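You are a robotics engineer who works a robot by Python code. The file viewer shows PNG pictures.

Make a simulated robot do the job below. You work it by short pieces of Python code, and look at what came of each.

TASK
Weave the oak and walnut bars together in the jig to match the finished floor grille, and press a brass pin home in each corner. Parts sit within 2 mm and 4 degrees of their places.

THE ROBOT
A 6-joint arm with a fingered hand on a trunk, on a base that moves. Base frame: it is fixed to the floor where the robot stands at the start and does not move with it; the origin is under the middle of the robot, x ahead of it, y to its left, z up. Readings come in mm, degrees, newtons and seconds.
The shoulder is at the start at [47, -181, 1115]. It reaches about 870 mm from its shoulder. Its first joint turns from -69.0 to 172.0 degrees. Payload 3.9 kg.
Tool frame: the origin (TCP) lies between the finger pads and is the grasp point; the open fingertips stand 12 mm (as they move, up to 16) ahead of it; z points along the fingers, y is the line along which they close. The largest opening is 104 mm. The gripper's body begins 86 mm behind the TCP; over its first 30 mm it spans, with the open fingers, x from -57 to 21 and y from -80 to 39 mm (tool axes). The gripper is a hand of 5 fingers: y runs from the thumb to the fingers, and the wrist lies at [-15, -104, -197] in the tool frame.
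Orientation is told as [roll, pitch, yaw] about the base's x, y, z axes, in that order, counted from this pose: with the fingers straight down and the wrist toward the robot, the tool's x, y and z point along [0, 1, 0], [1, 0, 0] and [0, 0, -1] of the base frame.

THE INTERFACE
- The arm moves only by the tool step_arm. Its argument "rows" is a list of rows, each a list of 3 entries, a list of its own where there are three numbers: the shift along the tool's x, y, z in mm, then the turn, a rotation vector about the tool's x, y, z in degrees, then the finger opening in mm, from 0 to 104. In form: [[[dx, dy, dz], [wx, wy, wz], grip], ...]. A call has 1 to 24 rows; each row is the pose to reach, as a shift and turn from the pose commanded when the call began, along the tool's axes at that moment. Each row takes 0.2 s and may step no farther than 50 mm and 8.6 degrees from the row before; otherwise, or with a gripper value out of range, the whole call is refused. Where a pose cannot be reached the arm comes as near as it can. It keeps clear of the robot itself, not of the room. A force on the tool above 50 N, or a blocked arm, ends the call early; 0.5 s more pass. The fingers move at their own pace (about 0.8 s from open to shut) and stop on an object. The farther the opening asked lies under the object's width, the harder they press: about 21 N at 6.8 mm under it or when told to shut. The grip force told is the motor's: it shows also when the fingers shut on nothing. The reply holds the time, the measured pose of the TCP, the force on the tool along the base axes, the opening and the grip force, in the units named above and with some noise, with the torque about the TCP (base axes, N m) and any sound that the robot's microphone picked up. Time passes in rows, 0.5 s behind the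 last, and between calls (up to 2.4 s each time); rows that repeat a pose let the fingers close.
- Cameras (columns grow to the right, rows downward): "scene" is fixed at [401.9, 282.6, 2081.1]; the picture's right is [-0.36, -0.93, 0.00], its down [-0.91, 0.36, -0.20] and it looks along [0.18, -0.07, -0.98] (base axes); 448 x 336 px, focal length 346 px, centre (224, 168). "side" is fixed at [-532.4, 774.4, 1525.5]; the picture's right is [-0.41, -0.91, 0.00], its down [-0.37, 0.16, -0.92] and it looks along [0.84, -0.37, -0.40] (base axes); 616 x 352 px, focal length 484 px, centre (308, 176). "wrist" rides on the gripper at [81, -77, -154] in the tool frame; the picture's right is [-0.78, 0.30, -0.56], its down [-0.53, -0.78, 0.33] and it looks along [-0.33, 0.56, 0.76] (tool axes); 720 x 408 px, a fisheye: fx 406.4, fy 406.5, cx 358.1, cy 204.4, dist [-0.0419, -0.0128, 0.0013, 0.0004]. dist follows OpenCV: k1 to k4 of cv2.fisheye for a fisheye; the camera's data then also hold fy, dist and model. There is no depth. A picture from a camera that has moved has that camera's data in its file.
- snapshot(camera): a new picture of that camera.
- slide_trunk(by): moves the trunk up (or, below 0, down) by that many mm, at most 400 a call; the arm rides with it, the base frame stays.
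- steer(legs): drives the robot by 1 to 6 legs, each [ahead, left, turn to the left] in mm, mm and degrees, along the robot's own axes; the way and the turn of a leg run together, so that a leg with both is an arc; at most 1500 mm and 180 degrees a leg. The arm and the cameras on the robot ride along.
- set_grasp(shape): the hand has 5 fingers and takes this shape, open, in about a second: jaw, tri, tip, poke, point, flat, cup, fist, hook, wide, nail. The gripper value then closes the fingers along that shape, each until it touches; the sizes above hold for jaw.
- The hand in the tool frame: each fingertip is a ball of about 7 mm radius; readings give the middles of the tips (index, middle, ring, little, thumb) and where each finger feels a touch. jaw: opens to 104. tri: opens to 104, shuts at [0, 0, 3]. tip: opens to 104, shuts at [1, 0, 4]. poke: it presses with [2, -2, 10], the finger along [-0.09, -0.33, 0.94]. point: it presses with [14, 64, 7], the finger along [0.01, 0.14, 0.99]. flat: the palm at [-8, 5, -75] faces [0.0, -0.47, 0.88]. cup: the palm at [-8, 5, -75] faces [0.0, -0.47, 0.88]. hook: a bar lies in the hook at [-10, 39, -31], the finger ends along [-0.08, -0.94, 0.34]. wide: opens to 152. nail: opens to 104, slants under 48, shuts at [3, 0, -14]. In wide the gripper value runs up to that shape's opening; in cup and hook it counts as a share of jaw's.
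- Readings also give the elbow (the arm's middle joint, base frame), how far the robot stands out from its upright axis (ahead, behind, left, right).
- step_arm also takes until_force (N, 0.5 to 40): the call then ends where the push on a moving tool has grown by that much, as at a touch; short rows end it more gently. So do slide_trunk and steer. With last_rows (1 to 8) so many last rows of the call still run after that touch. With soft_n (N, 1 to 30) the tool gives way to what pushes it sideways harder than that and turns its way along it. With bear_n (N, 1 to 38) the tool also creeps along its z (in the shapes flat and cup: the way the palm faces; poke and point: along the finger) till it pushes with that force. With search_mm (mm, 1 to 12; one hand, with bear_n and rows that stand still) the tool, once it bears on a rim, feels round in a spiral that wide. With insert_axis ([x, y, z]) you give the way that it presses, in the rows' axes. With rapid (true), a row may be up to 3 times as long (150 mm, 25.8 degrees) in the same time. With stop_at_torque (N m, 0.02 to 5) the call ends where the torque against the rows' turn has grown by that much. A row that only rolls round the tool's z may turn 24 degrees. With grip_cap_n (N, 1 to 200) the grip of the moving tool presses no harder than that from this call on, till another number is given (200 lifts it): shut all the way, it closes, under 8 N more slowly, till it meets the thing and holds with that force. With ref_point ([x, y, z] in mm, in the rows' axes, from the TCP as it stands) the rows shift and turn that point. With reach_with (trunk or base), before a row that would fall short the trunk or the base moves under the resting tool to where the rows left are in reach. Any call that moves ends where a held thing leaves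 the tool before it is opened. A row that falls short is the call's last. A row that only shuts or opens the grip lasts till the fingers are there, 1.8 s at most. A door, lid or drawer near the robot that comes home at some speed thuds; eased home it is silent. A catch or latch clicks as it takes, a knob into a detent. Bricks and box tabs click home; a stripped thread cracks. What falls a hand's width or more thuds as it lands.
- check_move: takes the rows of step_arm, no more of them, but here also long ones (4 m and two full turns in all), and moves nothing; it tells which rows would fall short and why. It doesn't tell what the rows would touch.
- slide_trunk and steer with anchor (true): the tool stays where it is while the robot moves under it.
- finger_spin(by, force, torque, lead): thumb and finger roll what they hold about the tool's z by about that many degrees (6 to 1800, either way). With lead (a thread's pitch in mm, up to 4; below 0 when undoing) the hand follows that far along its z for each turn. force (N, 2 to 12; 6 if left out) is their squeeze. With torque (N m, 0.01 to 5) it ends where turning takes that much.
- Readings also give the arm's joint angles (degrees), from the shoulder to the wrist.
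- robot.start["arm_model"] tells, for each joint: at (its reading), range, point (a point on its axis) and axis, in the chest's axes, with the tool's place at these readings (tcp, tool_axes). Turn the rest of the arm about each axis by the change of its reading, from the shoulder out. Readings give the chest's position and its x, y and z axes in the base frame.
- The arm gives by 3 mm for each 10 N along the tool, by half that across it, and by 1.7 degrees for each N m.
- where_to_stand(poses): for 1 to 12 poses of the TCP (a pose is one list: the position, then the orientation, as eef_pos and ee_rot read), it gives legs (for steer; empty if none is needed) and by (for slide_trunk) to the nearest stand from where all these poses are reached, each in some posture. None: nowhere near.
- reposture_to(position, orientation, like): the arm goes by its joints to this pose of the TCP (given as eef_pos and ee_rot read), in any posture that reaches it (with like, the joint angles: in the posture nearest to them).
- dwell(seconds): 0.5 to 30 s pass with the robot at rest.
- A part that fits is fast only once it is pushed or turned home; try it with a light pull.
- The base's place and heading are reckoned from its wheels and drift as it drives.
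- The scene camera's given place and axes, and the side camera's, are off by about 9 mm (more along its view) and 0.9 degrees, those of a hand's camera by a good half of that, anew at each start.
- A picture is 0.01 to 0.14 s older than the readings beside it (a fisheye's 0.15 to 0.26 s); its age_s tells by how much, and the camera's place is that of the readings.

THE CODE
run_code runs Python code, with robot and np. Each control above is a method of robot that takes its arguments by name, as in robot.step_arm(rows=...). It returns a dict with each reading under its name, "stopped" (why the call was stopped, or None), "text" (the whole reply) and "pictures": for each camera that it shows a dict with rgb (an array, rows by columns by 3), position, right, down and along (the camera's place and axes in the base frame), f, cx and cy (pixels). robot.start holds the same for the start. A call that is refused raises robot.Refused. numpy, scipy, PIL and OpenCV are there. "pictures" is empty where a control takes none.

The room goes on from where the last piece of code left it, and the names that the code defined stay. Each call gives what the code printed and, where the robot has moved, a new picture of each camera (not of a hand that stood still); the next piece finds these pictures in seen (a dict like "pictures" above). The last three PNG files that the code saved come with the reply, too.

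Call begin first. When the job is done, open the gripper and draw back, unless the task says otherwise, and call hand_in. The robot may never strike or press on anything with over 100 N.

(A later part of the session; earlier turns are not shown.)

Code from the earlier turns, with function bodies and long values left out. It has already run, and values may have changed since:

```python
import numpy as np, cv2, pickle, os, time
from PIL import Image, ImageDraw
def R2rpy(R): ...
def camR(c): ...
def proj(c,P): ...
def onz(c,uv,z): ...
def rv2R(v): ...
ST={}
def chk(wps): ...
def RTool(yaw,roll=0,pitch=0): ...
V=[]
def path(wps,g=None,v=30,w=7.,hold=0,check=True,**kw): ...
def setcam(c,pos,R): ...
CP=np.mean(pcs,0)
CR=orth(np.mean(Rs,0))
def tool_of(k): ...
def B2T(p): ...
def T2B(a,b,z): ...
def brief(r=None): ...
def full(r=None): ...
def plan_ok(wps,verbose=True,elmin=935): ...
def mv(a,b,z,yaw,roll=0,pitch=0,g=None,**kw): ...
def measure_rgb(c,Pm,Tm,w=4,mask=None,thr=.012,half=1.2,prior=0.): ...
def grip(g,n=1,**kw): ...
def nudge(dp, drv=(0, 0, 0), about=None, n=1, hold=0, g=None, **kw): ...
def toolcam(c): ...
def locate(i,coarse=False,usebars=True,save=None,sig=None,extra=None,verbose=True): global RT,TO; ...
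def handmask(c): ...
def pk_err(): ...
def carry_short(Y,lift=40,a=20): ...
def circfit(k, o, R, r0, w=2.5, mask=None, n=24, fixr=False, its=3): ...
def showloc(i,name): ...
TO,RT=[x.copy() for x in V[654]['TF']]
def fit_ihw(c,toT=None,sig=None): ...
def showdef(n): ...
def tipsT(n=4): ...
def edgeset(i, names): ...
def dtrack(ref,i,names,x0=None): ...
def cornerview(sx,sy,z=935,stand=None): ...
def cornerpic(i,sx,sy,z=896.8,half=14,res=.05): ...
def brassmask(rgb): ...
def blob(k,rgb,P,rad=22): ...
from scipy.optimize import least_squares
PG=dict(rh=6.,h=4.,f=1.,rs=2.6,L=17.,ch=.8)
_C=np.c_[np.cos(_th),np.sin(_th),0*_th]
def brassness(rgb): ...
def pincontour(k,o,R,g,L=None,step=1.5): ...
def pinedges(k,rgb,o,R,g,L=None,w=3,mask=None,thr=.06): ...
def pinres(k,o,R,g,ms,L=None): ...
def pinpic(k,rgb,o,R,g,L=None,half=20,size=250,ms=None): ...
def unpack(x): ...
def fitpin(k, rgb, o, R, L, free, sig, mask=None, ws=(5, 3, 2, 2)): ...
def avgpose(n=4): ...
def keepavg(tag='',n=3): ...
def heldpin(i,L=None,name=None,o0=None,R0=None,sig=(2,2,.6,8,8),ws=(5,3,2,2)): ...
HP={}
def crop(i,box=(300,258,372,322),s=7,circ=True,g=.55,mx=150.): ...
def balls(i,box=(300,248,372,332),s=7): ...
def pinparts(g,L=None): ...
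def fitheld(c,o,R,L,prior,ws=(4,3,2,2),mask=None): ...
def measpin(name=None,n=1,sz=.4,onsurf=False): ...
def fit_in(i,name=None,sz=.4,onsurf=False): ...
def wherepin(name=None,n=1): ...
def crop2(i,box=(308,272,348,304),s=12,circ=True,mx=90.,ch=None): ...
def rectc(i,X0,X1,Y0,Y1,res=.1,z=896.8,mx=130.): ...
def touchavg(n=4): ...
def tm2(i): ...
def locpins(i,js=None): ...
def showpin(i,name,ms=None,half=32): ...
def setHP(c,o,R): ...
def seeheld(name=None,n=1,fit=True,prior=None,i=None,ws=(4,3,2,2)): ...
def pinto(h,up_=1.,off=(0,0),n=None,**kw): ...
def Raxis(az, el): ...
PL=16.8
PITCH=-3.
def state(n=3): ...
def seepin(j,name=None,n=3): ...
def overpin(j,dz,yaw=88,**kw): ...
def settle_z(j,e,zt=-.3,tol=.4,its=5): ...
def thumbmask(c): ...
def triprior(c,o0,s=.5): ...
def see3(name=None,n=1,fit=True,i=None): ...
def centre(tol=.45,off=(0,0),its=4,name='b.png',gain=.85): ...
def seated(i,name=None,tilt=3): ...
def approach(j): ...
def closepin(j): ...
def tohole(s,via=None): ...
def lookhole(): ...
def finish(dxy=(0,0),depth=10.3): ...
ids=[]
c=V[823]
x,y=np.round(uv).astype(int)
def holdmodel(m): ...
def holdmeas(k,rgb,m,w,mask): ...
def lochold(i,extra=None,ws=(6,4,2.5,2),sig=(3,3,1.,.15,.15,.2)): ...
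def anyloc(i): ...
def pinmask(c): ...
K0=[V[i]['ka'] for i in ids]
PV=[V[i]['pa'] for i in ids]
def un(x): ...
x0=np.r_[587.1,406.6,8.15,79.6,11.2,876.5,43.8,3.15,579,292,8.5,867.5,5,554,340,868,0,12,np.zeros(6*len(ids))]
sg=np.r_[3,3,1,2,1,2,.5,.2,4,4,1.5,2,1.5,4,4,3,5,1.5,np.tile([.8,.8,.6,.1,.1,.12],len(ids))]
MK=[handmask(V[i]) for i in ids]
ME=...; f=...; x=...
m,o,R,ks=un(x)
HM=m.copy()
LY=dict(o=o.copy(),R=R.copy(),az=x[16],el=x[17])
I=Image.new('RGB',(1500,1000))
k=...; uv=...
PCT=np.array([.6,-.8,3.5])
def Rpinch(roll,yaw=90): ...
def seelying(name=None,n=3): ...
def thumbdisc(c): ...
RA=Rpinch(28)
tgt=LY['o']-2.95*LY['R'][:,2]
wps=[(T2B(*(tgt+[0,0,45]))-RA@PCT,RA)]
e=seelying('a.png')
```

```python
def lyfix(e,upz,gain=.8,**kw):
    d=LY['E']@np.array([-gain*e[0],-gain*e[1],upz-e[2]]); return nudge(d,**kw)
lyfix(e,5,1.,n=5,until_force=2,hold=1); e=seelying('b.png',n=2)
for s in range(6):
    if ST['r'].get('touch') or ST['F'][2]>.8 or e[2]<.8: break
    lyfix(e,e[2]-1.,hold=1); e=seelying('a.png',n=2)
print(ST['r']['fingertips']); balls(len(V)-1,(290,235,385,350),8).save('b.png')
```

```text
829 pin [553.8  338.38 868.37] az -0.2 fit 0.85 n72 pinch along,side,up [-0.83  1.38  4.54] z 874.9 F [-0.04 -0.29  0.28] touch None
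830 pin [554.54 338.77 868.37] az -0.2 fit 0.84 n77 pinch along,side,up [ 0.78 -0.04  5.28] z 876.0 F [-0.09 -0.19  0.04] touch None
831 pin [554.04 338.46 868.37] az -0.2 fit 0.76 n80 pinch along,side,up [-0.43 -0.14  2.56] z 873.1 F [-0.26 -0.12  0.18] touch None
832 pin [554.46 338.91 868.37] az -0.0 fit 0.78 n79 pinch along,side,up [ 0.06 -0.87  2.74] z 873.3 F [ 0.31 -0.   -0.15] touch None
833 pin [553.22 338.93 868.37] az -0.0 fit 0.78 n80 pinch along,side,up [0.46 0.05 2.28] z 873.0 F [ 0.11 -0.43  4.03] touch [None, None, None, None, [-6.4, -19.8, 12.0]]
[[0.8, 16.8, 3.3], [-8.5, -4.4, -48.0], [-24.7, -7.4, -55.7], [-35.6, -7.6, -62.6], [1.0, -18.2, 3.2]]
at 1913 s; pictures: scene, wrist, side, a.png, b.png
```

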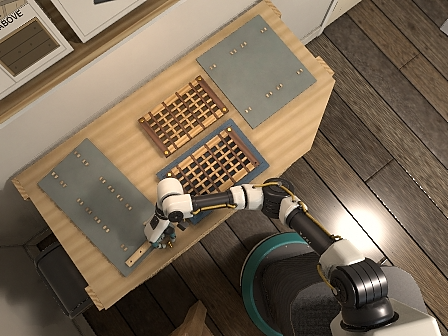

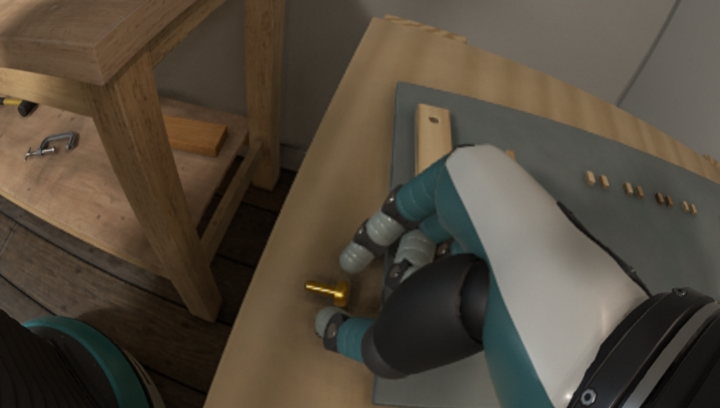

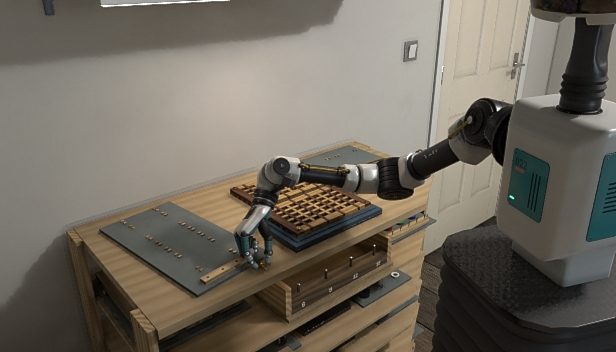

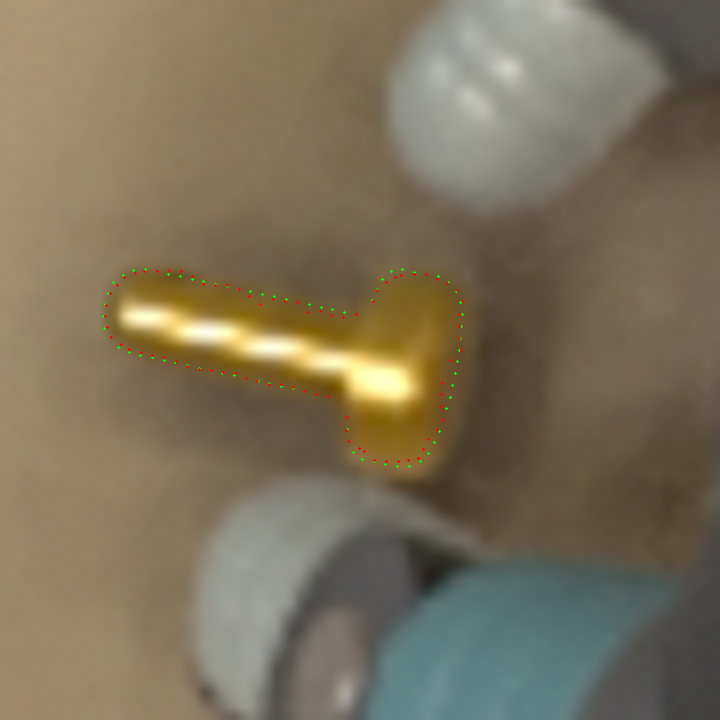

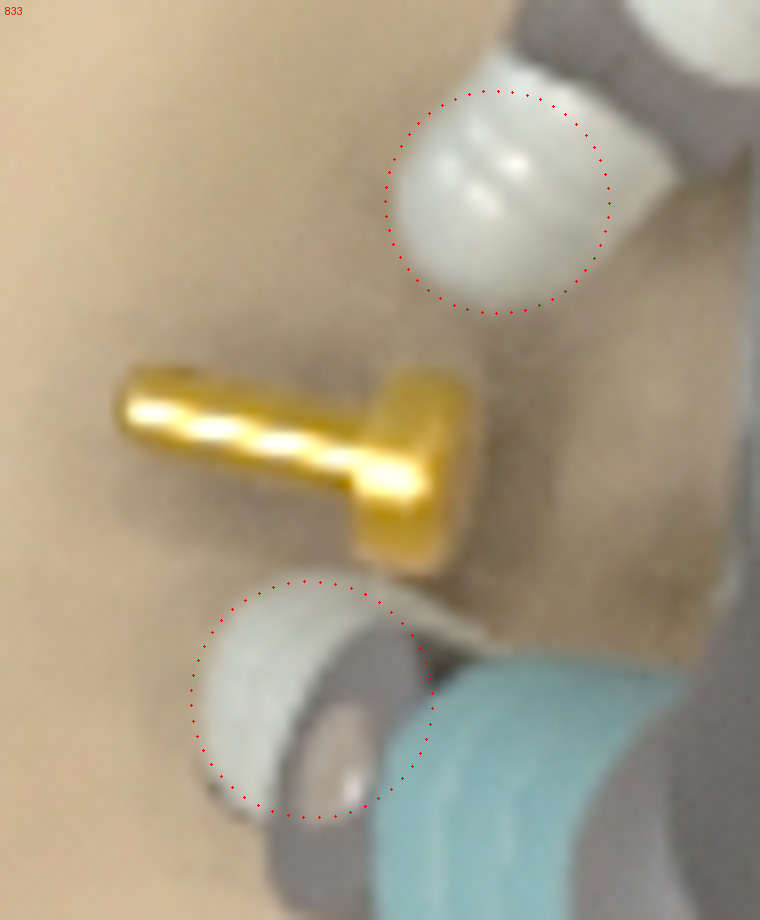

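```python
nudge([0,0,1.5],hold=1)
open('h56.py','w').write('''
LY0=dict(o=np.array([553.7,339.21,868.55]),R=Raxis(.09,11.17))
def loclying(i):
    c=V[i]; k0=c['ka']; piv=c['pa']; d=np.zeros(6); sig=np.array([3,3,2.5,.15,.15,.2]); P=holdmodel(HM)[0]; mask=handmask(c); mk=thumbdisc(c)
    def kk(d): Rd=rv2R(np.radians(d[3:])); return setcam(k0,piv+d[:3]+Rd@(k0['position']-piv),Rd@camR(k0))
    for w in (6,4,2.5,2):
        uv,n,ok=holdmeas(kk(d),c['rgb'],HM,w,mask); ms=pinedges(kk(d),c['rgb'],LY0['o'],LY0['R'],PG,PL,w=w,mask=mk)
        def f(d):
            r=np.r_[((proj(kk(d),P[ok])-uv[ok])*n[ok]).sum(1),pinres(kk(d),LY0['o'],LY0['R'],PG,ms,PL)]/max(.4,w/4); return np.r_[np.sign(r)*np.sqrt(2*np.log1p(r*r/2)),d/sig]
        s=least_squares(f,d,x_scale=sig,max_nfev=10); d=s.x
    p,R=tool_of(kk(d)); ax=LY0['R'][:,2]; nz=np.array([0,0,1.])-ax*ax[2]; nz/=np.linalg.norm(nz); E=np.stack([ax,np.cross(nz,ax),nz],1); m=LY0['o']-2.95*ax
    e=E.T@(p+R@PCT-m); c['pl']=p; c['Rl']=R; c['kl']=kk(d)
    print(i,'d',d,'n',ok.sum(),'inl %.2f'%np.mean(np.abs(f(d)[:-6])<1.2),'sd',np.sqrt(np.diag(np.linalg.inv(s.jac.T@s.jac)))[:3],'z %.1f'%p[2],'pinch',e,'index',E.T@(p+R@np.array(c['tips'][0])-m),'thumb',E.T@(p+R@np.array(c['tips'][4])-m))
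    return e
'''); exec(open('h56.py').read())
i=keepavg('lying',2); print(ST['F'],ST['r'].get('touch'))
for j in range(828,i+1): loclying(j)
```

```text
[-0.51 -0.38  2.37] [None, None, None, None, [-7.1, -20.1, 10.9]]
828 d [-1.07 -0.85 -0.06 -0.04 -0.02  0.07] n 27 inl 0.87 sd [0.09 0.18 0.49] z 886.5 pinch [ 1.23 -1.08 15.75] index [ 2.35 16.48 16.38] thumb [  1.02 -18.5   15.3 ]
829 d [-0.09  0.54  0.84 -0.13  0.02  0.14] n 29 inl 0.94 sd [0.07 0.19 0.46] z 875.8 pinch [-0.67  1.11  5.18] index [ 0.43 18.67  5.8 ] thumb [ -0.86 -16.31   4.74]
830 d [-0.84  0.43  0.22 -0.18  0.04  0.18] n 30 inl 0.92 sd [0.06 0.19 0.46] z 876.2 pinch [ 0.79 -0.04  5.32] index [ 1.88 17.51  5.92] thumb [  0.62 -17.46   4.89]
831 d [-0.3   0.24  1.33 -0.14  0.04  0.2 ] n 30 inl 0.89 sd [0.06 0.19 0.46] z 874.4 pinch [-0.16 -0.65  3.68] index [ 0.93 16.91  4.28] thumb [ -0.32 -18.07   3.26]
832 d [-0.7   0.13  0.62 -0.22  0.03  0.18] n 30 inl 0.85 sd [0.06 0.2  0.47] z 874.0 pinch [ 0.2  -1.05  3.16] index [ 1.28 16.51  3.74] thumb [  0.03 -18.47   2.74]
833 d [ 0.5   0.02  0.82 -0.18  0.06  0.17] n 30 inl 0.86 sd [0.06 0.19 0.46] z 873.8 pinch [ 0.6  -0.23  2.91] index [ 1.68 17.33  3.48] thumb [ -0.63 -17.59   3.11]
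834 d [ 0.2  -0.91  0.88 -0.14  0.04  0.12] n 30 inl 0.85 sd [0.06 0.19 0.46] z 873.6 pinch [ 0.12 -0.4   2.83] index [ 1.22 17.16  3.41] thumb [  0.37 -18.23   1.4 ]
at 1915 s; pictures: scene, wrist, side
```

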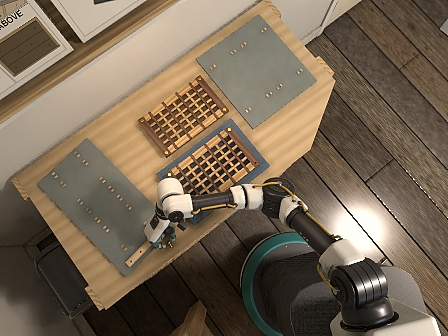

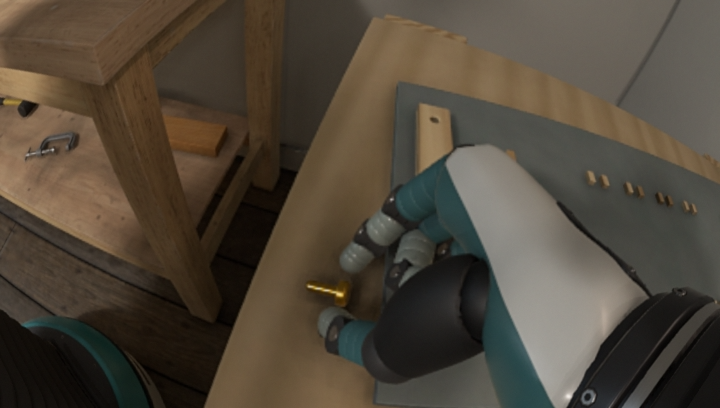

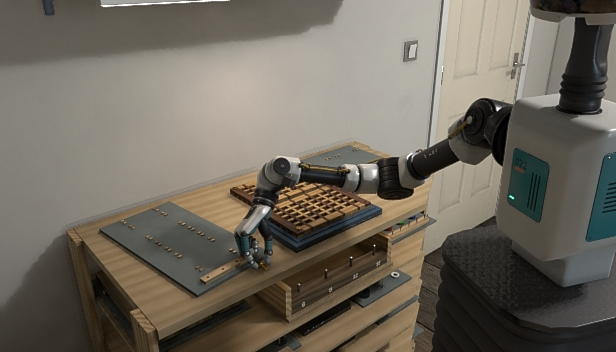

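```python
open('h57.py','w').write('''
def fitball(c,j,a0,a1,r0):
    k=toolcam(c); t=np.array(c['tips'][j],float); v=(t-CP)/np.linalg.norm(t-CP); ex=CR[:,0]-v*(CR[:,0]@v); ex/=np.linalg.norm(ex); ey=np.cross(v,ex); k=dict(k,rgb=c['rgb'])
    th=np.radians(np.linspace(a0,a1,30)); U=np.outer(np.cos(th),ex)+np.outer(np.sin(th),ey); T=np.cross(v,U); x=np.array([0,0,r0])
    for w in (4,3,2):
        uv,n,b,ok=measure_rgb(k,t+x[0]*ex+x[1]*ey+x[2]*U,T,w=w,half=.6)
        f=lambda x:np.r_[((proj(k,t+x[0]*ex+x[1]*ey+x[2]*U[ok])-uv[ok])*n[ok]).sum(1)/.4,(x[2]-r0)/.15]
        x=least_squares(f,x,loss='cauchy').x
    return t+x[0]*ex+x[1]*ey,x[2],np.mean(np.abs(f(x))<1.2)
def ballsvs(i):
    c=V[i]; ax=LY0['R'][:,2]; nz=np.array([0,0,1.])-ax*ax[2]; nz/=np.linalg.norm(nz); E=np.stack([ax,np.cross(nz,ax),nz],1); m=LY0['o']-2.95*ax; out=[]
    for j,a0,a1,r0 in ((0,50,215,6.6),(4,150,290,7.)):
        t,r,inl=fitball(c,j,a0,a1,r0); t=t-1.5*(t-CP)/np.linalg.norm(t-CP); e=E.T@(c['pl']+c['Rl']@t-m); out.append(e); print('   ball',j,t,'r %.2f %.2f'%(r,inl),'along,side,up',e)
    LY['E']=E; return out
'''); exec(open('h57.py').read())
for j in (831,832): ballsvs(j)
nudge([0,0,7],n=2); ax=LY0['R'][:,2]; pc=B2T(ST['p']+ST['R']@PCT)
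print(plan_ok([(ST['p'],rv2R(RT@ax*np.radians(-12))@ST['R'])])); nudge([0,0,0],-12*ax,about=pc,n=4,hold=1,g=18)
i=keepavg('lying',2); e=loclying(i); b=ballsvs(i); balls(i,(290,235,385,350),8).save('b.png'); full()
```

```text
ball 0 [ 1.17 16.42  1.82] r 6.64 0.87 along,side,up [ 1.54 16.47  5.65]
   ball 4 [  0.15 -18.15   1.4 ] r 7.81 0.84 along,side,up [  0.42 -18.1    4.72]
   ball 0 [ 1.11 16.3   1.86] r 6.62 0.87 along,side,up [ 1.92 15.94  5.05]
   ball 4 [  0.12 -18.22   1.41] r 7.89 0.90 along,side,up [  0.78 -18.57   4.18]
True
835 d [-1.31 -0.48 -0.2  -0.01  0.01  0.  ] n 34 inl 0.93 sd [0.07 0.08 0.4 ] z 879.5 pinch [1.84 0.29 8.7 ] index [ 2.42 16.93  6.27] thumb [  1.47 -15.47  11.48]
   ball 0 [ 1.23 15.53  1.51] r 6.68 0.97 along,side,up [ 3.59 16.62  7.56]
   ball 4 [ -0.09 -16.61   1.43] r 8.09 0.90 along,side,up [  2.73 -15.1   12.84]
t 1918.6 T [554.52 340.99 879.7 ] rpy [27.1   9.9  84.54] F [0.14 0.59 1.  ] M [-0.01 -0.02 -0.01] w 17.3 ff 0.3 stop None {'mean force': [0.2, 0.03, 0.02]}
  q [25.2, 41.8, 0.0, 83.6, 71.3, -88.6, -7.0] base [ 8.28 58.25 66.34] cz 1239.7 elbow [ 439.62   25.12 1025.4 ]
at 1919 s; pictures: scene, wrist, side, b.png
```

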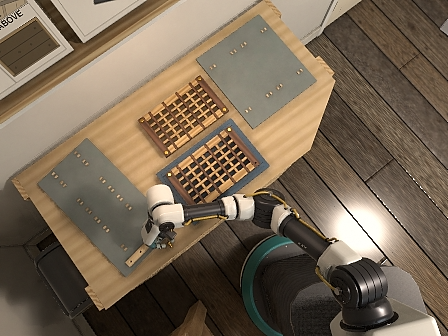

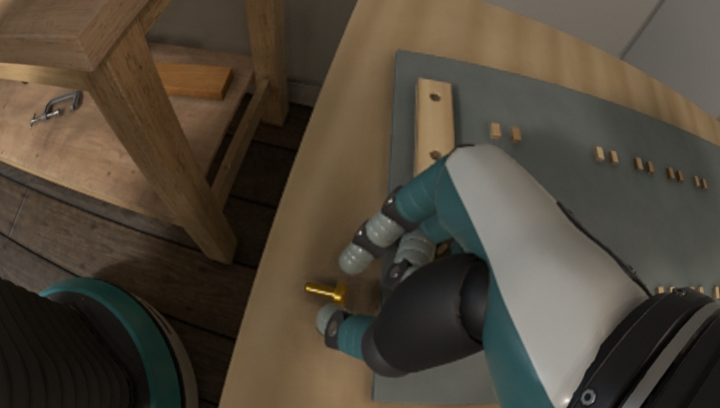

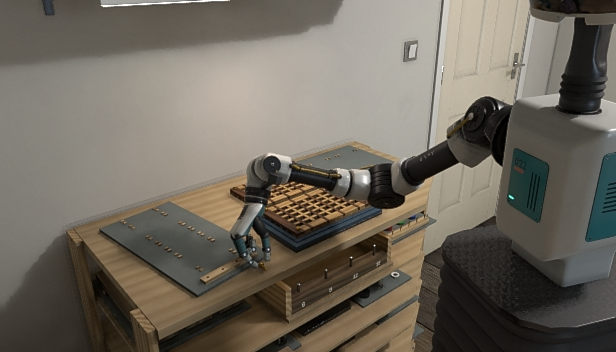

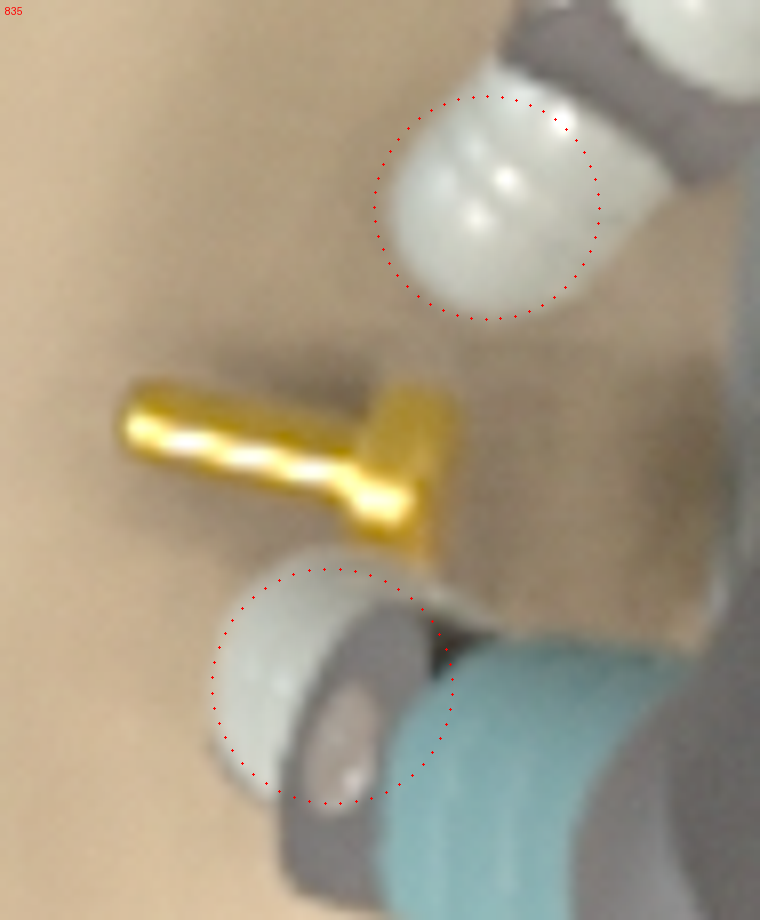

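```python
def lylook(name='b.png'):
    i=keepavg('lying',2); e=loclying(i); b=ballsvs(i); balls(i,(290,235,385,350),8).save(name); print('   F',ST['F'],ST['r'].get('touch'),'w',V[i]['w'])
    return np.array([(b[0][0]+b[1][0])/2,(b[0][1]-6.6+b[1][1]+8)/2,b[0][2]]),b
def lymove(e,upz,gain=.85,**kw): return nudge(LY['E']@np.array([-gain*e[0],-gain*e[1],upz-e[2]]),**kw)
pc=B2T(ST['p']+ST['R']@PCT); nudge([0,0,0],[0,0,1.5],about=pc,hold=1)
e=np.array([3.15,1.45,7.56]); lymove(e,3.,1.,n=3,until_force=2,hold=1); e,b=lylook()
for s in range(5):
    if ST['r'].get('touch') or ST['F'][2]>.8: break
    lymove(e,e[2]-.9,hold=1); e,b=lylook()
print(e)
```

```text
836 d [ 0.32 -0.14  0.14 -0.15  0.01  0.14] n 34 inl 0.88 sd [0.06 0.08 0.4 ] z 875.2 pinch [-0.47 -0.85  4.73] index [-0.64 14.46  1.64] thumb [ -0.4  -16.63   7.46]
   ball 0 [ 0.68 14.54  2.22] r 6.63 0.97 along,side,up [ 0.78 14.39  2.93]
   ball 4 [  0.2  -16.53   1.54] r 7.71 0.77 along,side,up [  0.56 -16.11   8.88]
   F [-0.33  0.43  1.36] [[-5.2, 15.8, 10.7], None, None, None, None] w 15.9
[ 0.67 -0.16  2.93]
at 1922 s; pictures: scene, wrist, side, b.png
```

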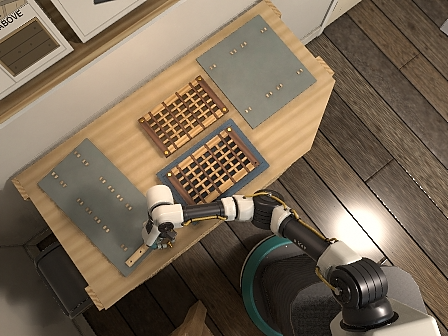

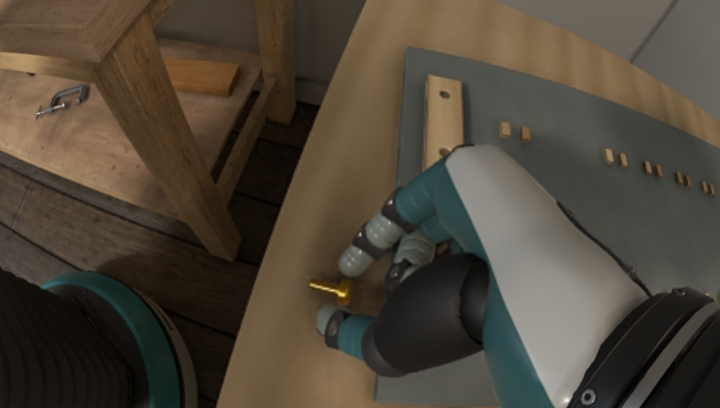

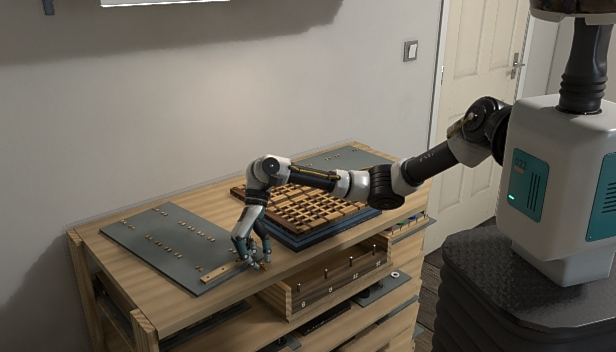

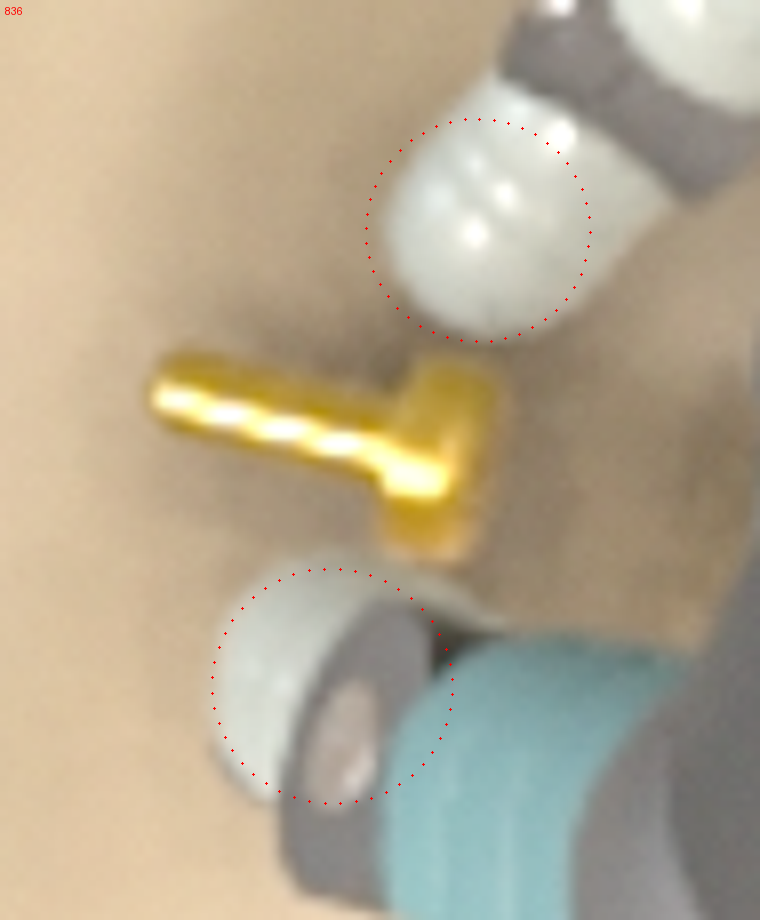

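```python
nudge([0,0,4],n=2); pc=B2T(ST['p']+ST['R']@PCT); nudge([0,0,-1.5],9*ax,about=pc,n=3,hold=1); e,b=lylook()
for s in range(6):
    t=ST['r'].get('touch')
    if t or ST['F'][2]>.8: break
    lymove(e,max(e[2]-1.2,3.) if e[2]>3.6 else e[2]-.7,hold=1); e,b=lylook()
print(e)
```

```text
837 d [-1.44 -0.68 -0.19 -0.16  0.04  0.23] n 29 inl 0.89 sd [0.07 0.16 0.46] z 877.5 pinch [-0.24 -0.25  6.93] index [ 1.37 16.19  6.26] thumb [ -0.28 -16.26   7.13]
   ball 0 [ 0.4  14.95  2.  ] r 6.66 0.84 along,side,up [ 1.48 15.47  7.58]
   ball 4 [ -0.23 -16.78   1.41] r 8.19 0.87 along,side,up [  1.08 -16.26   8.45]
   F [ 0.15 -0.2   0.01] None w 16.5
838 d [ 0.7   0.02  0.55 -0.17 -0.    0.12] n 29 inl 0.85 sd [0.07 0.16 0.46] z 875.8 pinch [-1.21 -1.05  5.4 ] index [ 0.25 15.4   4.73] thumb [ -1.12 -17.06   5.58]
   ball 0 [ 0.45 14.84  2.08] r 6.61 0.94 along,side,up [ 0.28 14.57  6.02]
   ball 4 [ -0.   -16.67   1.49] r 7.96 0.90 along,side,up [  0.02 -16.93   6.99]
   F [ 0.36 -0.01  0.31] None w 16.5
839 d [ 0.21 -0.46  1.5  -0.23  0.04  0.09] n 29 inl 0.90 sd [0.07 0.17 0.46] z 874.9 pinch [-2.23 -0.32  4.63] index [-0.76 16.13  3.95] thumb [ -2.14 -16.33   4.83]
   ball 0 [ 0.39 14.79  2.08] r 6.62 0.94 along,side,up [-0.68 15.24  5.2 ]
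   ball 4 [ -0.  -16.7   1.5] r 7.93 0.94 along,side,up [ -1.01 -16.23   6.23]
   F [ 0.23 -0.33 -0.01] None w 16.5
840 d [ 0.06  0.78 -0.87 -0.21 -0.01  0.22] n 30 inl 0.92 sd [0.06 0.17 0.45] z 873.5 pinch [-1.44 -1.06  3.08] index [-0.01 15.39  2.41] thumb [ -1.32 -17.07   3.27]
   ball 0 [ 0.4  14.82  2.07] r 6.65 0.97 along,side,up [ 0.07 14.54  3.68]
   ball 4 [ -0.09 -16.7    1.46] r 7.99 0.87 along,side,up [ -0.1  -16.97   4.65]
   F [-0.2   0.03  0.38] None w 16.5
841 d [ 0.03  0.72 -0.8  -0.21 -0.01  0.21] n 30 inl 0.94 sd [0.06 0.17 0.45] z 873.6 pinch [-1.46 -1.12  3.15] index [-0.02 15.33  2.48] thumb [ -1.34 -17.13   3.34]
   ball 0 [ 0.37 14.76  2.09] r 6.63 0.94 along,side,up [ 0.06 14.42  3.71]
   ball 4 [ -0.2  -16.75   1.42] r 8.10 0.87 along,side,up [ -0.   -17.08   4.68]
   F [-0.06  0.25 -0.28] None w 16.5
842 d [ 0.12 -0.59  0.8  -0.16  0.05  0.12] n 30 inl 0.93 sd [0.06 0.17 0.44] z 872.9 pinch [-1.09  0.01  2.4 ] index [-0.16 16.57  1.54] thumb [ -0.78 -16.     3.18]
   ball 0 [ 0.5  15.24  2.29] r 6.64 1.00 along,side,up [ 0.25 16.02  2.88]
   ball 4 [ -0.81 -16.85   0.45] r 8.10 0.87 along,side,up [  1.42 -16.09   4.3 ]
   F [-0.16 -0.17  1.34] [None, None, None, None, [-7.1, -18.4, 12.6]] w 17.9
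[0.83 0.67 2.88]
at 1935 s; pictures: scene, wrist, side, b.png
```

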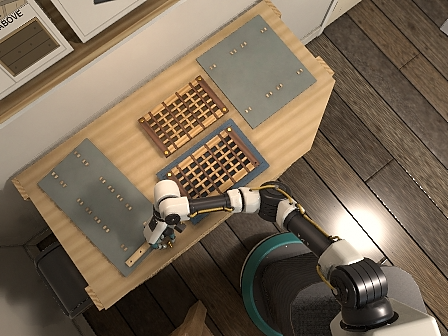

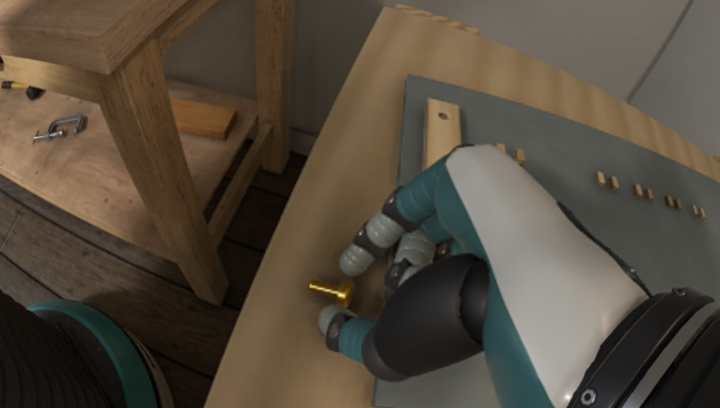

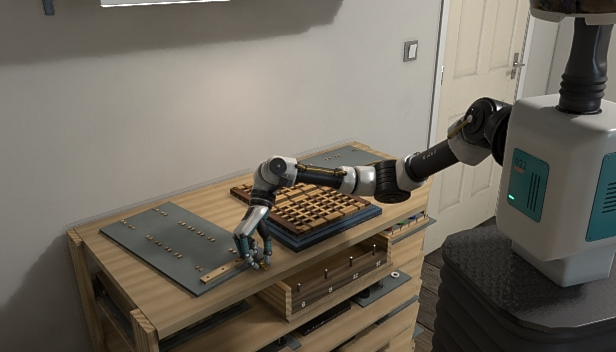

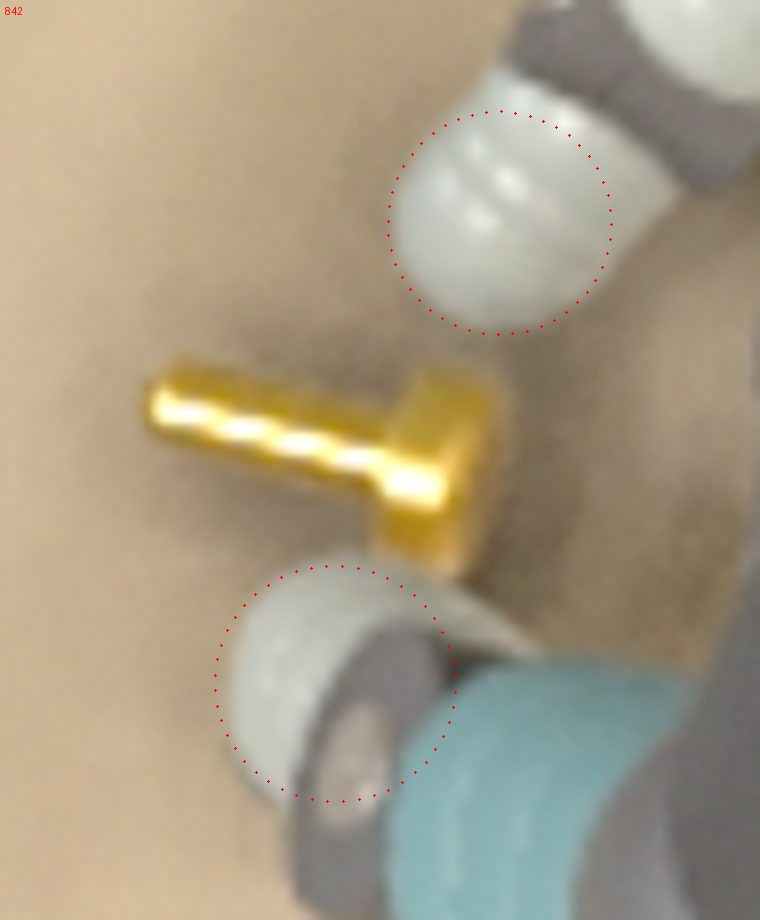

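```python
open('h58.py','w').write('''
def thumbmask(c): return thumbdisc(c)
def rayprior(c,o0,s=.2):
    v=(o0-CP)/np.linalg.norm(o0-CP); return lambda o,R:[(c['Ra'].T@(o-c['pa'])-o0)@v/s]
def showpin(i,name,ms=None,half=36):
    c=V[i]; o,R=HP['top'],HP['Rt']@HP['R']; s=10
    x,y=330,288; im=Image.fromarray((np.clip(c['rgb']/200.,0,1)**.7*255).astype('u1')).crop((x-half,y-half,x+half,y+half)).resize((2*half*s,2*half*s),Image.BICUBIC); dr=ImageDraw.Draw(im)
    for P,col in ((pincontour(c['ka'],o,R,PG,PL)[0],(0,255,0)),(proj(c['ka'],HP['H']+3.1*_C[::2]),(0,255,255))):
        for u in (P+.5-[x-half,y-half])*s: dr.ellipse([u[0]-1,u[1]-1,u[0]+1,u[1]+1],fill=col)
    dr.text((5,5),str(i),fill=(255,0,0))
    if name: im.save(name)
    return im
def fit2(i,name=None):
    c=V[i]; o=c['pa']+c['Ra']@HP['o']; R=c['Ra']@HP['R']; k=c['ka']; pr=rayprior(c,HP['o0']); mask=thumbdisc(c); d=np.zeros(5)
    def pose(d): return o+d[:3],R@rv2R(np.radians([d[3],d[4],0]))
    for w in (5,3,2,2):
        ms=pinedges(k,c['rgb'],*pose(d),PG,PL,w=w,mask=mask)
        if len(ms[0])<15: print('PIN NOT SEEN'); showpin(i,name); return False
        def f(x):
            r=pinres(k,*pose(x),PG,ms,PL)/(.45 if w<4 else 1.); return np.r_[np.sign(r)*np.sqrt(2*np.log1p(r*r/2)),x/[3,3,3,4,4],pr(*pose(x))]
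        d=least_squares(f,d,max_nfev=15).x
    inl=np.mean(np.abs(pinres(k,*pose(d),PG,ms,PL))<.7); setHP(c,*pose(d)); t=ST['r'].get('touch'); ax=HP['ax']
    print(i,'moved',d,'fit %.2f n%d'%(inl,len(ms[0])),'top',HP['o'],'axis in tool',HP['R'][:,2],'tilt',np.degrees([-np.arcsin(ax[1]),np.arcsin(ax[0])]),'tip-hole',HP['tip']-HP['H'],'w',c['w'],'ff',ST['r']['finger_force'],'F',ST['F'],t and [t[0],t[4]])
    showpin(i,name); return inl>.6 and bool(t and t[0] and t[4])
def uprightpose(h,psi=15):
    R=RT.T@ST['R']; ax=R@HP['R'][:,2]; rv=np.cross(ax,[0,0,1.]); Rn=rv2R([0,0,np.radians(psi)])@rv2R(rv/np.linalg.norm(rv)*np.arccos(ax[2]))@R
    tip=HP['o']+HP['R']@[0,0,-PG['h']-PL]; return T2B(*(HP['H']+[0,0,h]-Rn@tip)),RT@Rn
'''); exec(open('h58.py').read())
o_,u_,v_=holdmodel(HM)[3]; HP['H']=o_-1.5*HM[6]*u_; HP['where']='holder'; print(HP['H'])
c=V[-1]; HP['o']=c['Rl'].T@(LY0['o']-c['pl']); HP['R']=c['Rl'].T@LY0['R']
w1=(ST['p']+[0,0,30],ST['R']); w2=uprightpose(14); w3=uprightpose(5); ok=plan_ok([w1,w2,w3]); print(ok,B2T(w2[0]),R2rpy(RT.T@w2[1]),chk([w1,w2,w3])[:100])
if ok:
    nudge([-.6,-.4,0.],hold=1); e,b=lylook('b.png')
```

```text
[596.63 341.1  878.82]
True [591.86 340.62 912.71] [-51.15  -1.79 103.67] every row is in reach
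fingertips at the last pose, as now bent (base frame): [[407.0, 536.0, 903.0],
843 d [-1.   -1.26  0.72 -0.21  0.01  0.18] n 30 inl 0.85 sd [0.07 0.17 0.45] z 873.2 pinch [-1.71 -0.65  2.75] index [-0.8  15.92  1.88] thumb [ -1.38 -16.65   3.52]
   ball 0 [ 0.26 15.28  2.15] r 6.68 1.00 along,side,up [-0.11 15.41  3.19]
   ball 4 [  0.83 -16.71   1.22] r 7.08 0.74 along,side,up [ -0.94 -16.54   5.06]
   F [0.13 0.75 2.39] [[-5.1, 16.2, 10.8], None, None, None, [-6.2, -19.3, 11.1]] w 19.2
at 1938 s; pictures: scene, wrist, side, b.png
```

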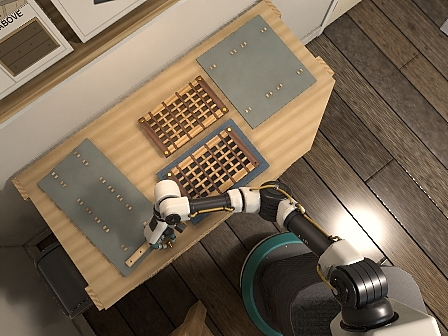

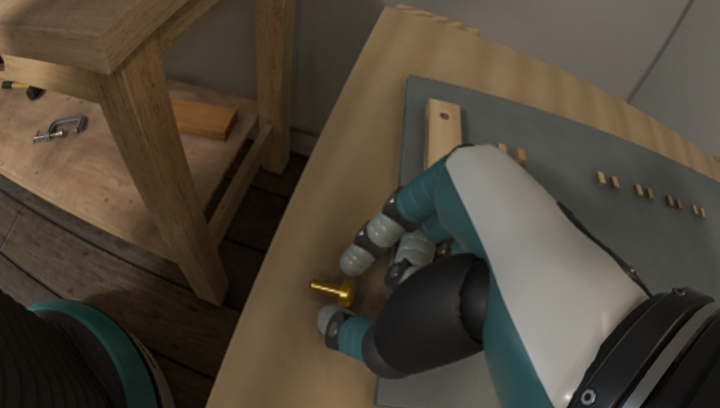

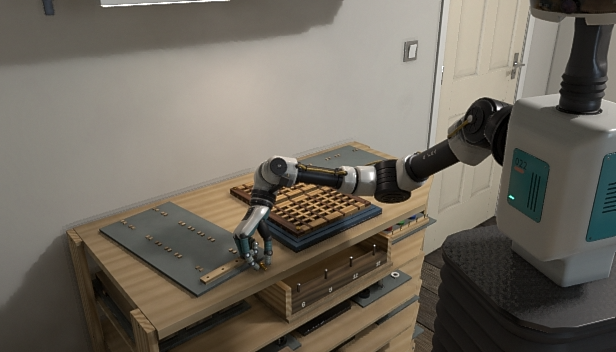

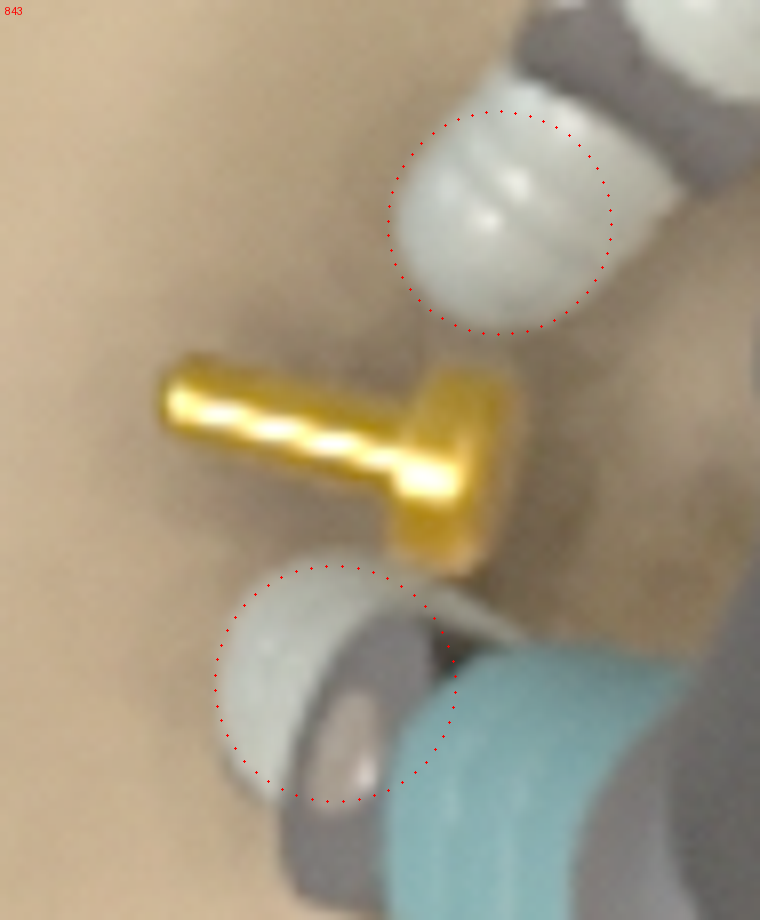

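```python
c=V[-1]; HP['o']=c['Rl'].T@(LY0['o']-c['pl']); HP['R']=c['Rl'].T@LY0['R']; HP['o0']=HP['o'].copy(); print(HP['o'],HP['R'][:,2])
r=grip(0,n=5,grip_cap_n=4); brief(r); t=r.get('touch')
if t and t[0] and t[4]:
    r=nudge([0,0,3],n=2); r=nudge([0,0,7],n=2); i=keepavg('held',1); V[i]['inl']=0; good=fit2(i,'a.png')
    ang=np.degrees(np.arccos(HP['R'][:,2]@(c['Rl'].T@LY0['R'][:,2]))); print('turned',ang)
    if good and ang<10 and np.linalg.norm(HP['o']-HP['o0'])<2.5:
        wps=[(ST['p']+RT@[12,0,24],ST['R']),uprightpose(12)]
        if plan_ok(wps):
            path(wps,v=14,w=7); i=keepavg('held',1); anyloc(i); print(V[i]['inl'],V[i]['sd'],V[i]['dloc']); fit2(i,'b.png')
```

```text
[-4.72  0.05  2.72] [-0.78  0.03 -0.63]
t 1939.1 T [552.1  340.39 872.5 ] rpy [27.6   0.9  87.94] F [0.12 0.28 0.8 ] M [0.   0.03 0.02] w 7.7 ff 3.2 stop None {'mean force': [-0.09, 0.48, 2.34], 'touch': [[0.4, 5.7, 6.3], None, None, None, [0.3, -5.6, 4.3]]}
844 moved [-0.54 -0.92 -0.41 -0.12  0.06] fit 0.60 n55 top [-4.47 -0.88  3.34] axis in tool [-0.78  0.03 -0.63] tilt [-0.   78.88] tip-hole [-63.65  -2.62  -4.83] w 7.2 ff 2.5 F [-0.13  0.18 -0.01] [[0.1, 6.3, 6.5], [0.8, -5.8, 3.6]]
turned 0.13350716163152312
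at 1942 s; pictures: scene, wrist, side, a.png
```

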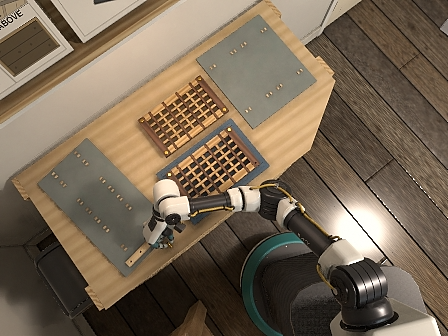

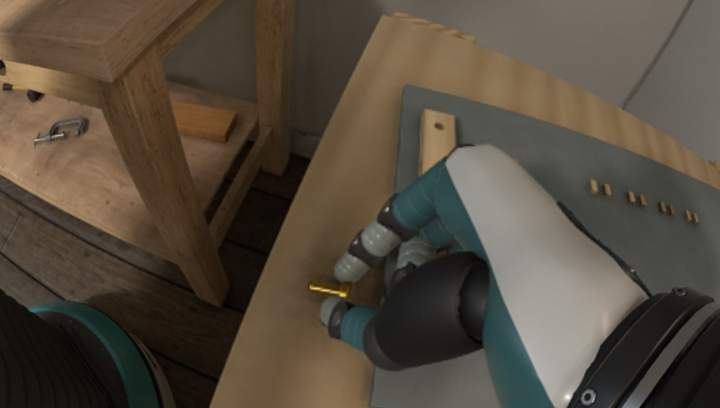

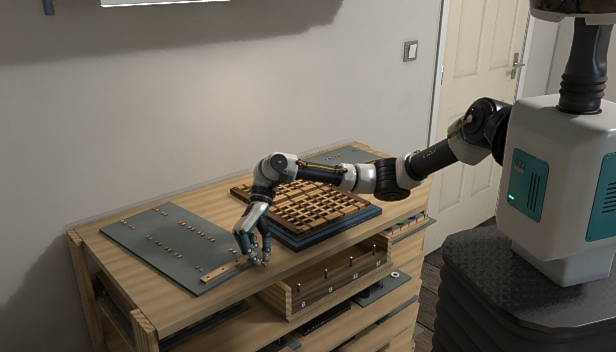

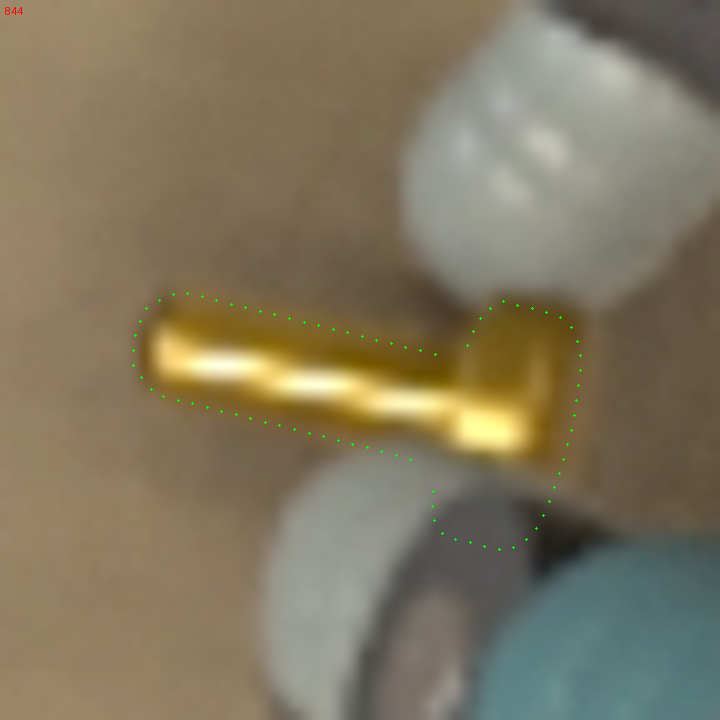

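```python
wps=[(ST['p']+RT@[12,0,24],ST['R']),uprightpose(11)]
if plan_ok(wps):
    path(wps,v=14,w=7); i=keepavg('held',1); anyloc(i); print(V[i]['inl'],V[i]['sd'],V[i]['dloc']); fit2(i,'b.png')
```

```text
0.9183673469387755 [0.22 0.13 0.12] [ 2.08 -0.21  0.3   0.14  0.28  0.38]
845 moved [-0.08  0.28  0.3   0.04 -0.02] fit 0.73 n44 top [-4.69 -0.58  3.14] axis in tool [-0.78  0.03 -0.63] tilt [0.05 0.17] tip-hole [ 1.    0.7  11.49] w 7.2 ff 3.1 F [ 0.06  0.21 -0.38] [[0.5, 6.0, 5.1], [-0.1, -6.0, 3.9]]
at 1946 s; pictures: scene, wrist, side, b.png
```

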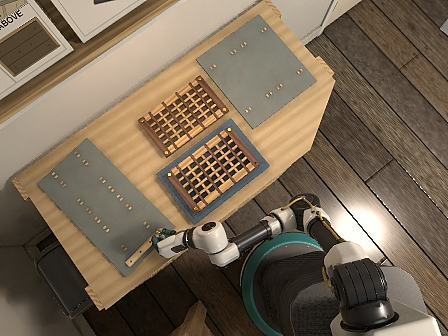

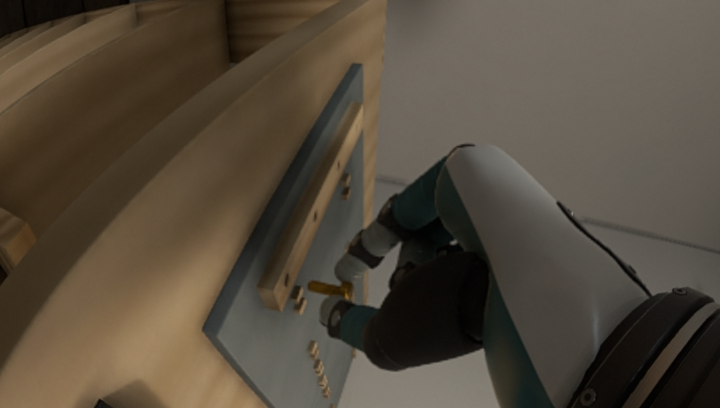

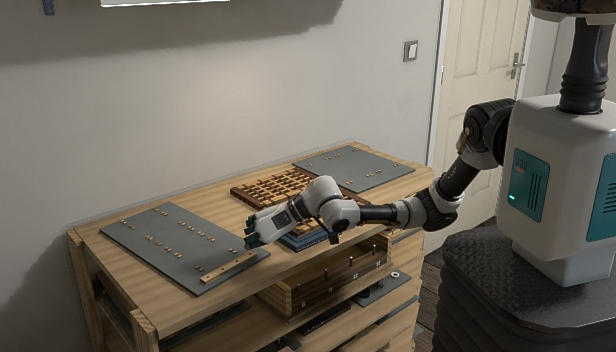

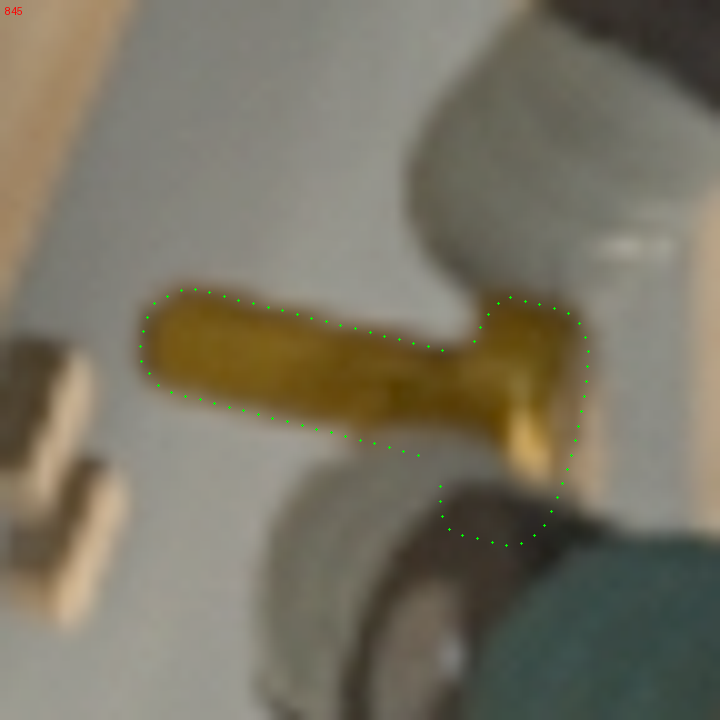

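```python
def look2(name):
    i=keepavg('held',1); anyloc(i); fit2(i,name); return i
pinto(2.5,up_=0,hold=1); look2('b.png')
for it in range(2):
    d=HP['H']-HP['tip']
    if np.hypot(d[0],d[1])<.6: break
    nudge([.8*d[0],.8*d[1],0],hold=1); look2('b.png')
d=HP['H']-HP['tip']
if np.hypot(d[0],d[1])<1.:
    r=nudge([.4*d[0],.4*d[1],d[2]-5.5],n=12,until_force=1.8); brief(r); i=keepavg('held',1); anyloc(i); seeheld('a.png',fit=False,i=i); print(ST['r'].get('touch'))
```

```text
846 moved [-0.   -0.01 -0.03  0.01 -0.02] fit 0.84 n43 top [-4.67 -0.59  3.16] axis in tool [-0.78  0.03 -0.63] tilt [0.01 0.11] tip-hole [0.96 0.22 2.07] w 7.2 ff 2.6 F [-0.28  0.12 -0.38] [[-0.8, 5.5, 6.3], [0.4, -6.2, 4.3]]
847 moved [-0.    0.01 -0.03  0.01 -0.03] fit 0.80 n45 top [-4.65 -0.58  3.17] axis in tool [-0.78  0.03 -0.63] tilt [0.01 0.21] tip-hole [-0.66 -0.06  2.04] w 7.2 ff 2.9 F [-0.08  0.13 -0.61] [[-0.4, 6.3, 5.8], [0.3, -6.6, 3.3]]
848 moved [-0.01  0.    0.02  0.01 -0.01] fit 0.87 n45 top [-4.66 -0.57  3.16] axis in tool [-0.78  0.03 -0.63] tilt [0.04 0.12] tip-hole [-0.7  -0.04  2.02] w 7.2 ff 2.8 F [-0.56  0.15  0.54] [[-0.1, 6.3, 6.1], [0.1, -5.4, 4.3]]
t 1954.3 T [590.45 340.3  893.  ] rpy [-51.3   -1.7  103.44] F [-0.1 -0.5  1.2] M [0.01 0.01 0.  ] w 7.2 ff 2.9 stop None {'touch': [[-0.2, 5.2, 6.6], None, None, None, [0.0, -5.4, 4.8]]}
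849 tilt [0.03 0.06] tip-hole [ 1.88  0.54 -5.98] top [-4.66 -0.57  3.16] head px [-1.15  0.39] loc 0.86 z 892.5 w 7.2 F [0.06 0.27 0.33]
[[0.1, 5.9, 6.0], None, None, None, [0.7, -6.3, 3.7]]
at 1955 s; pictures: scene, wrist, side, b.png, a.png
```

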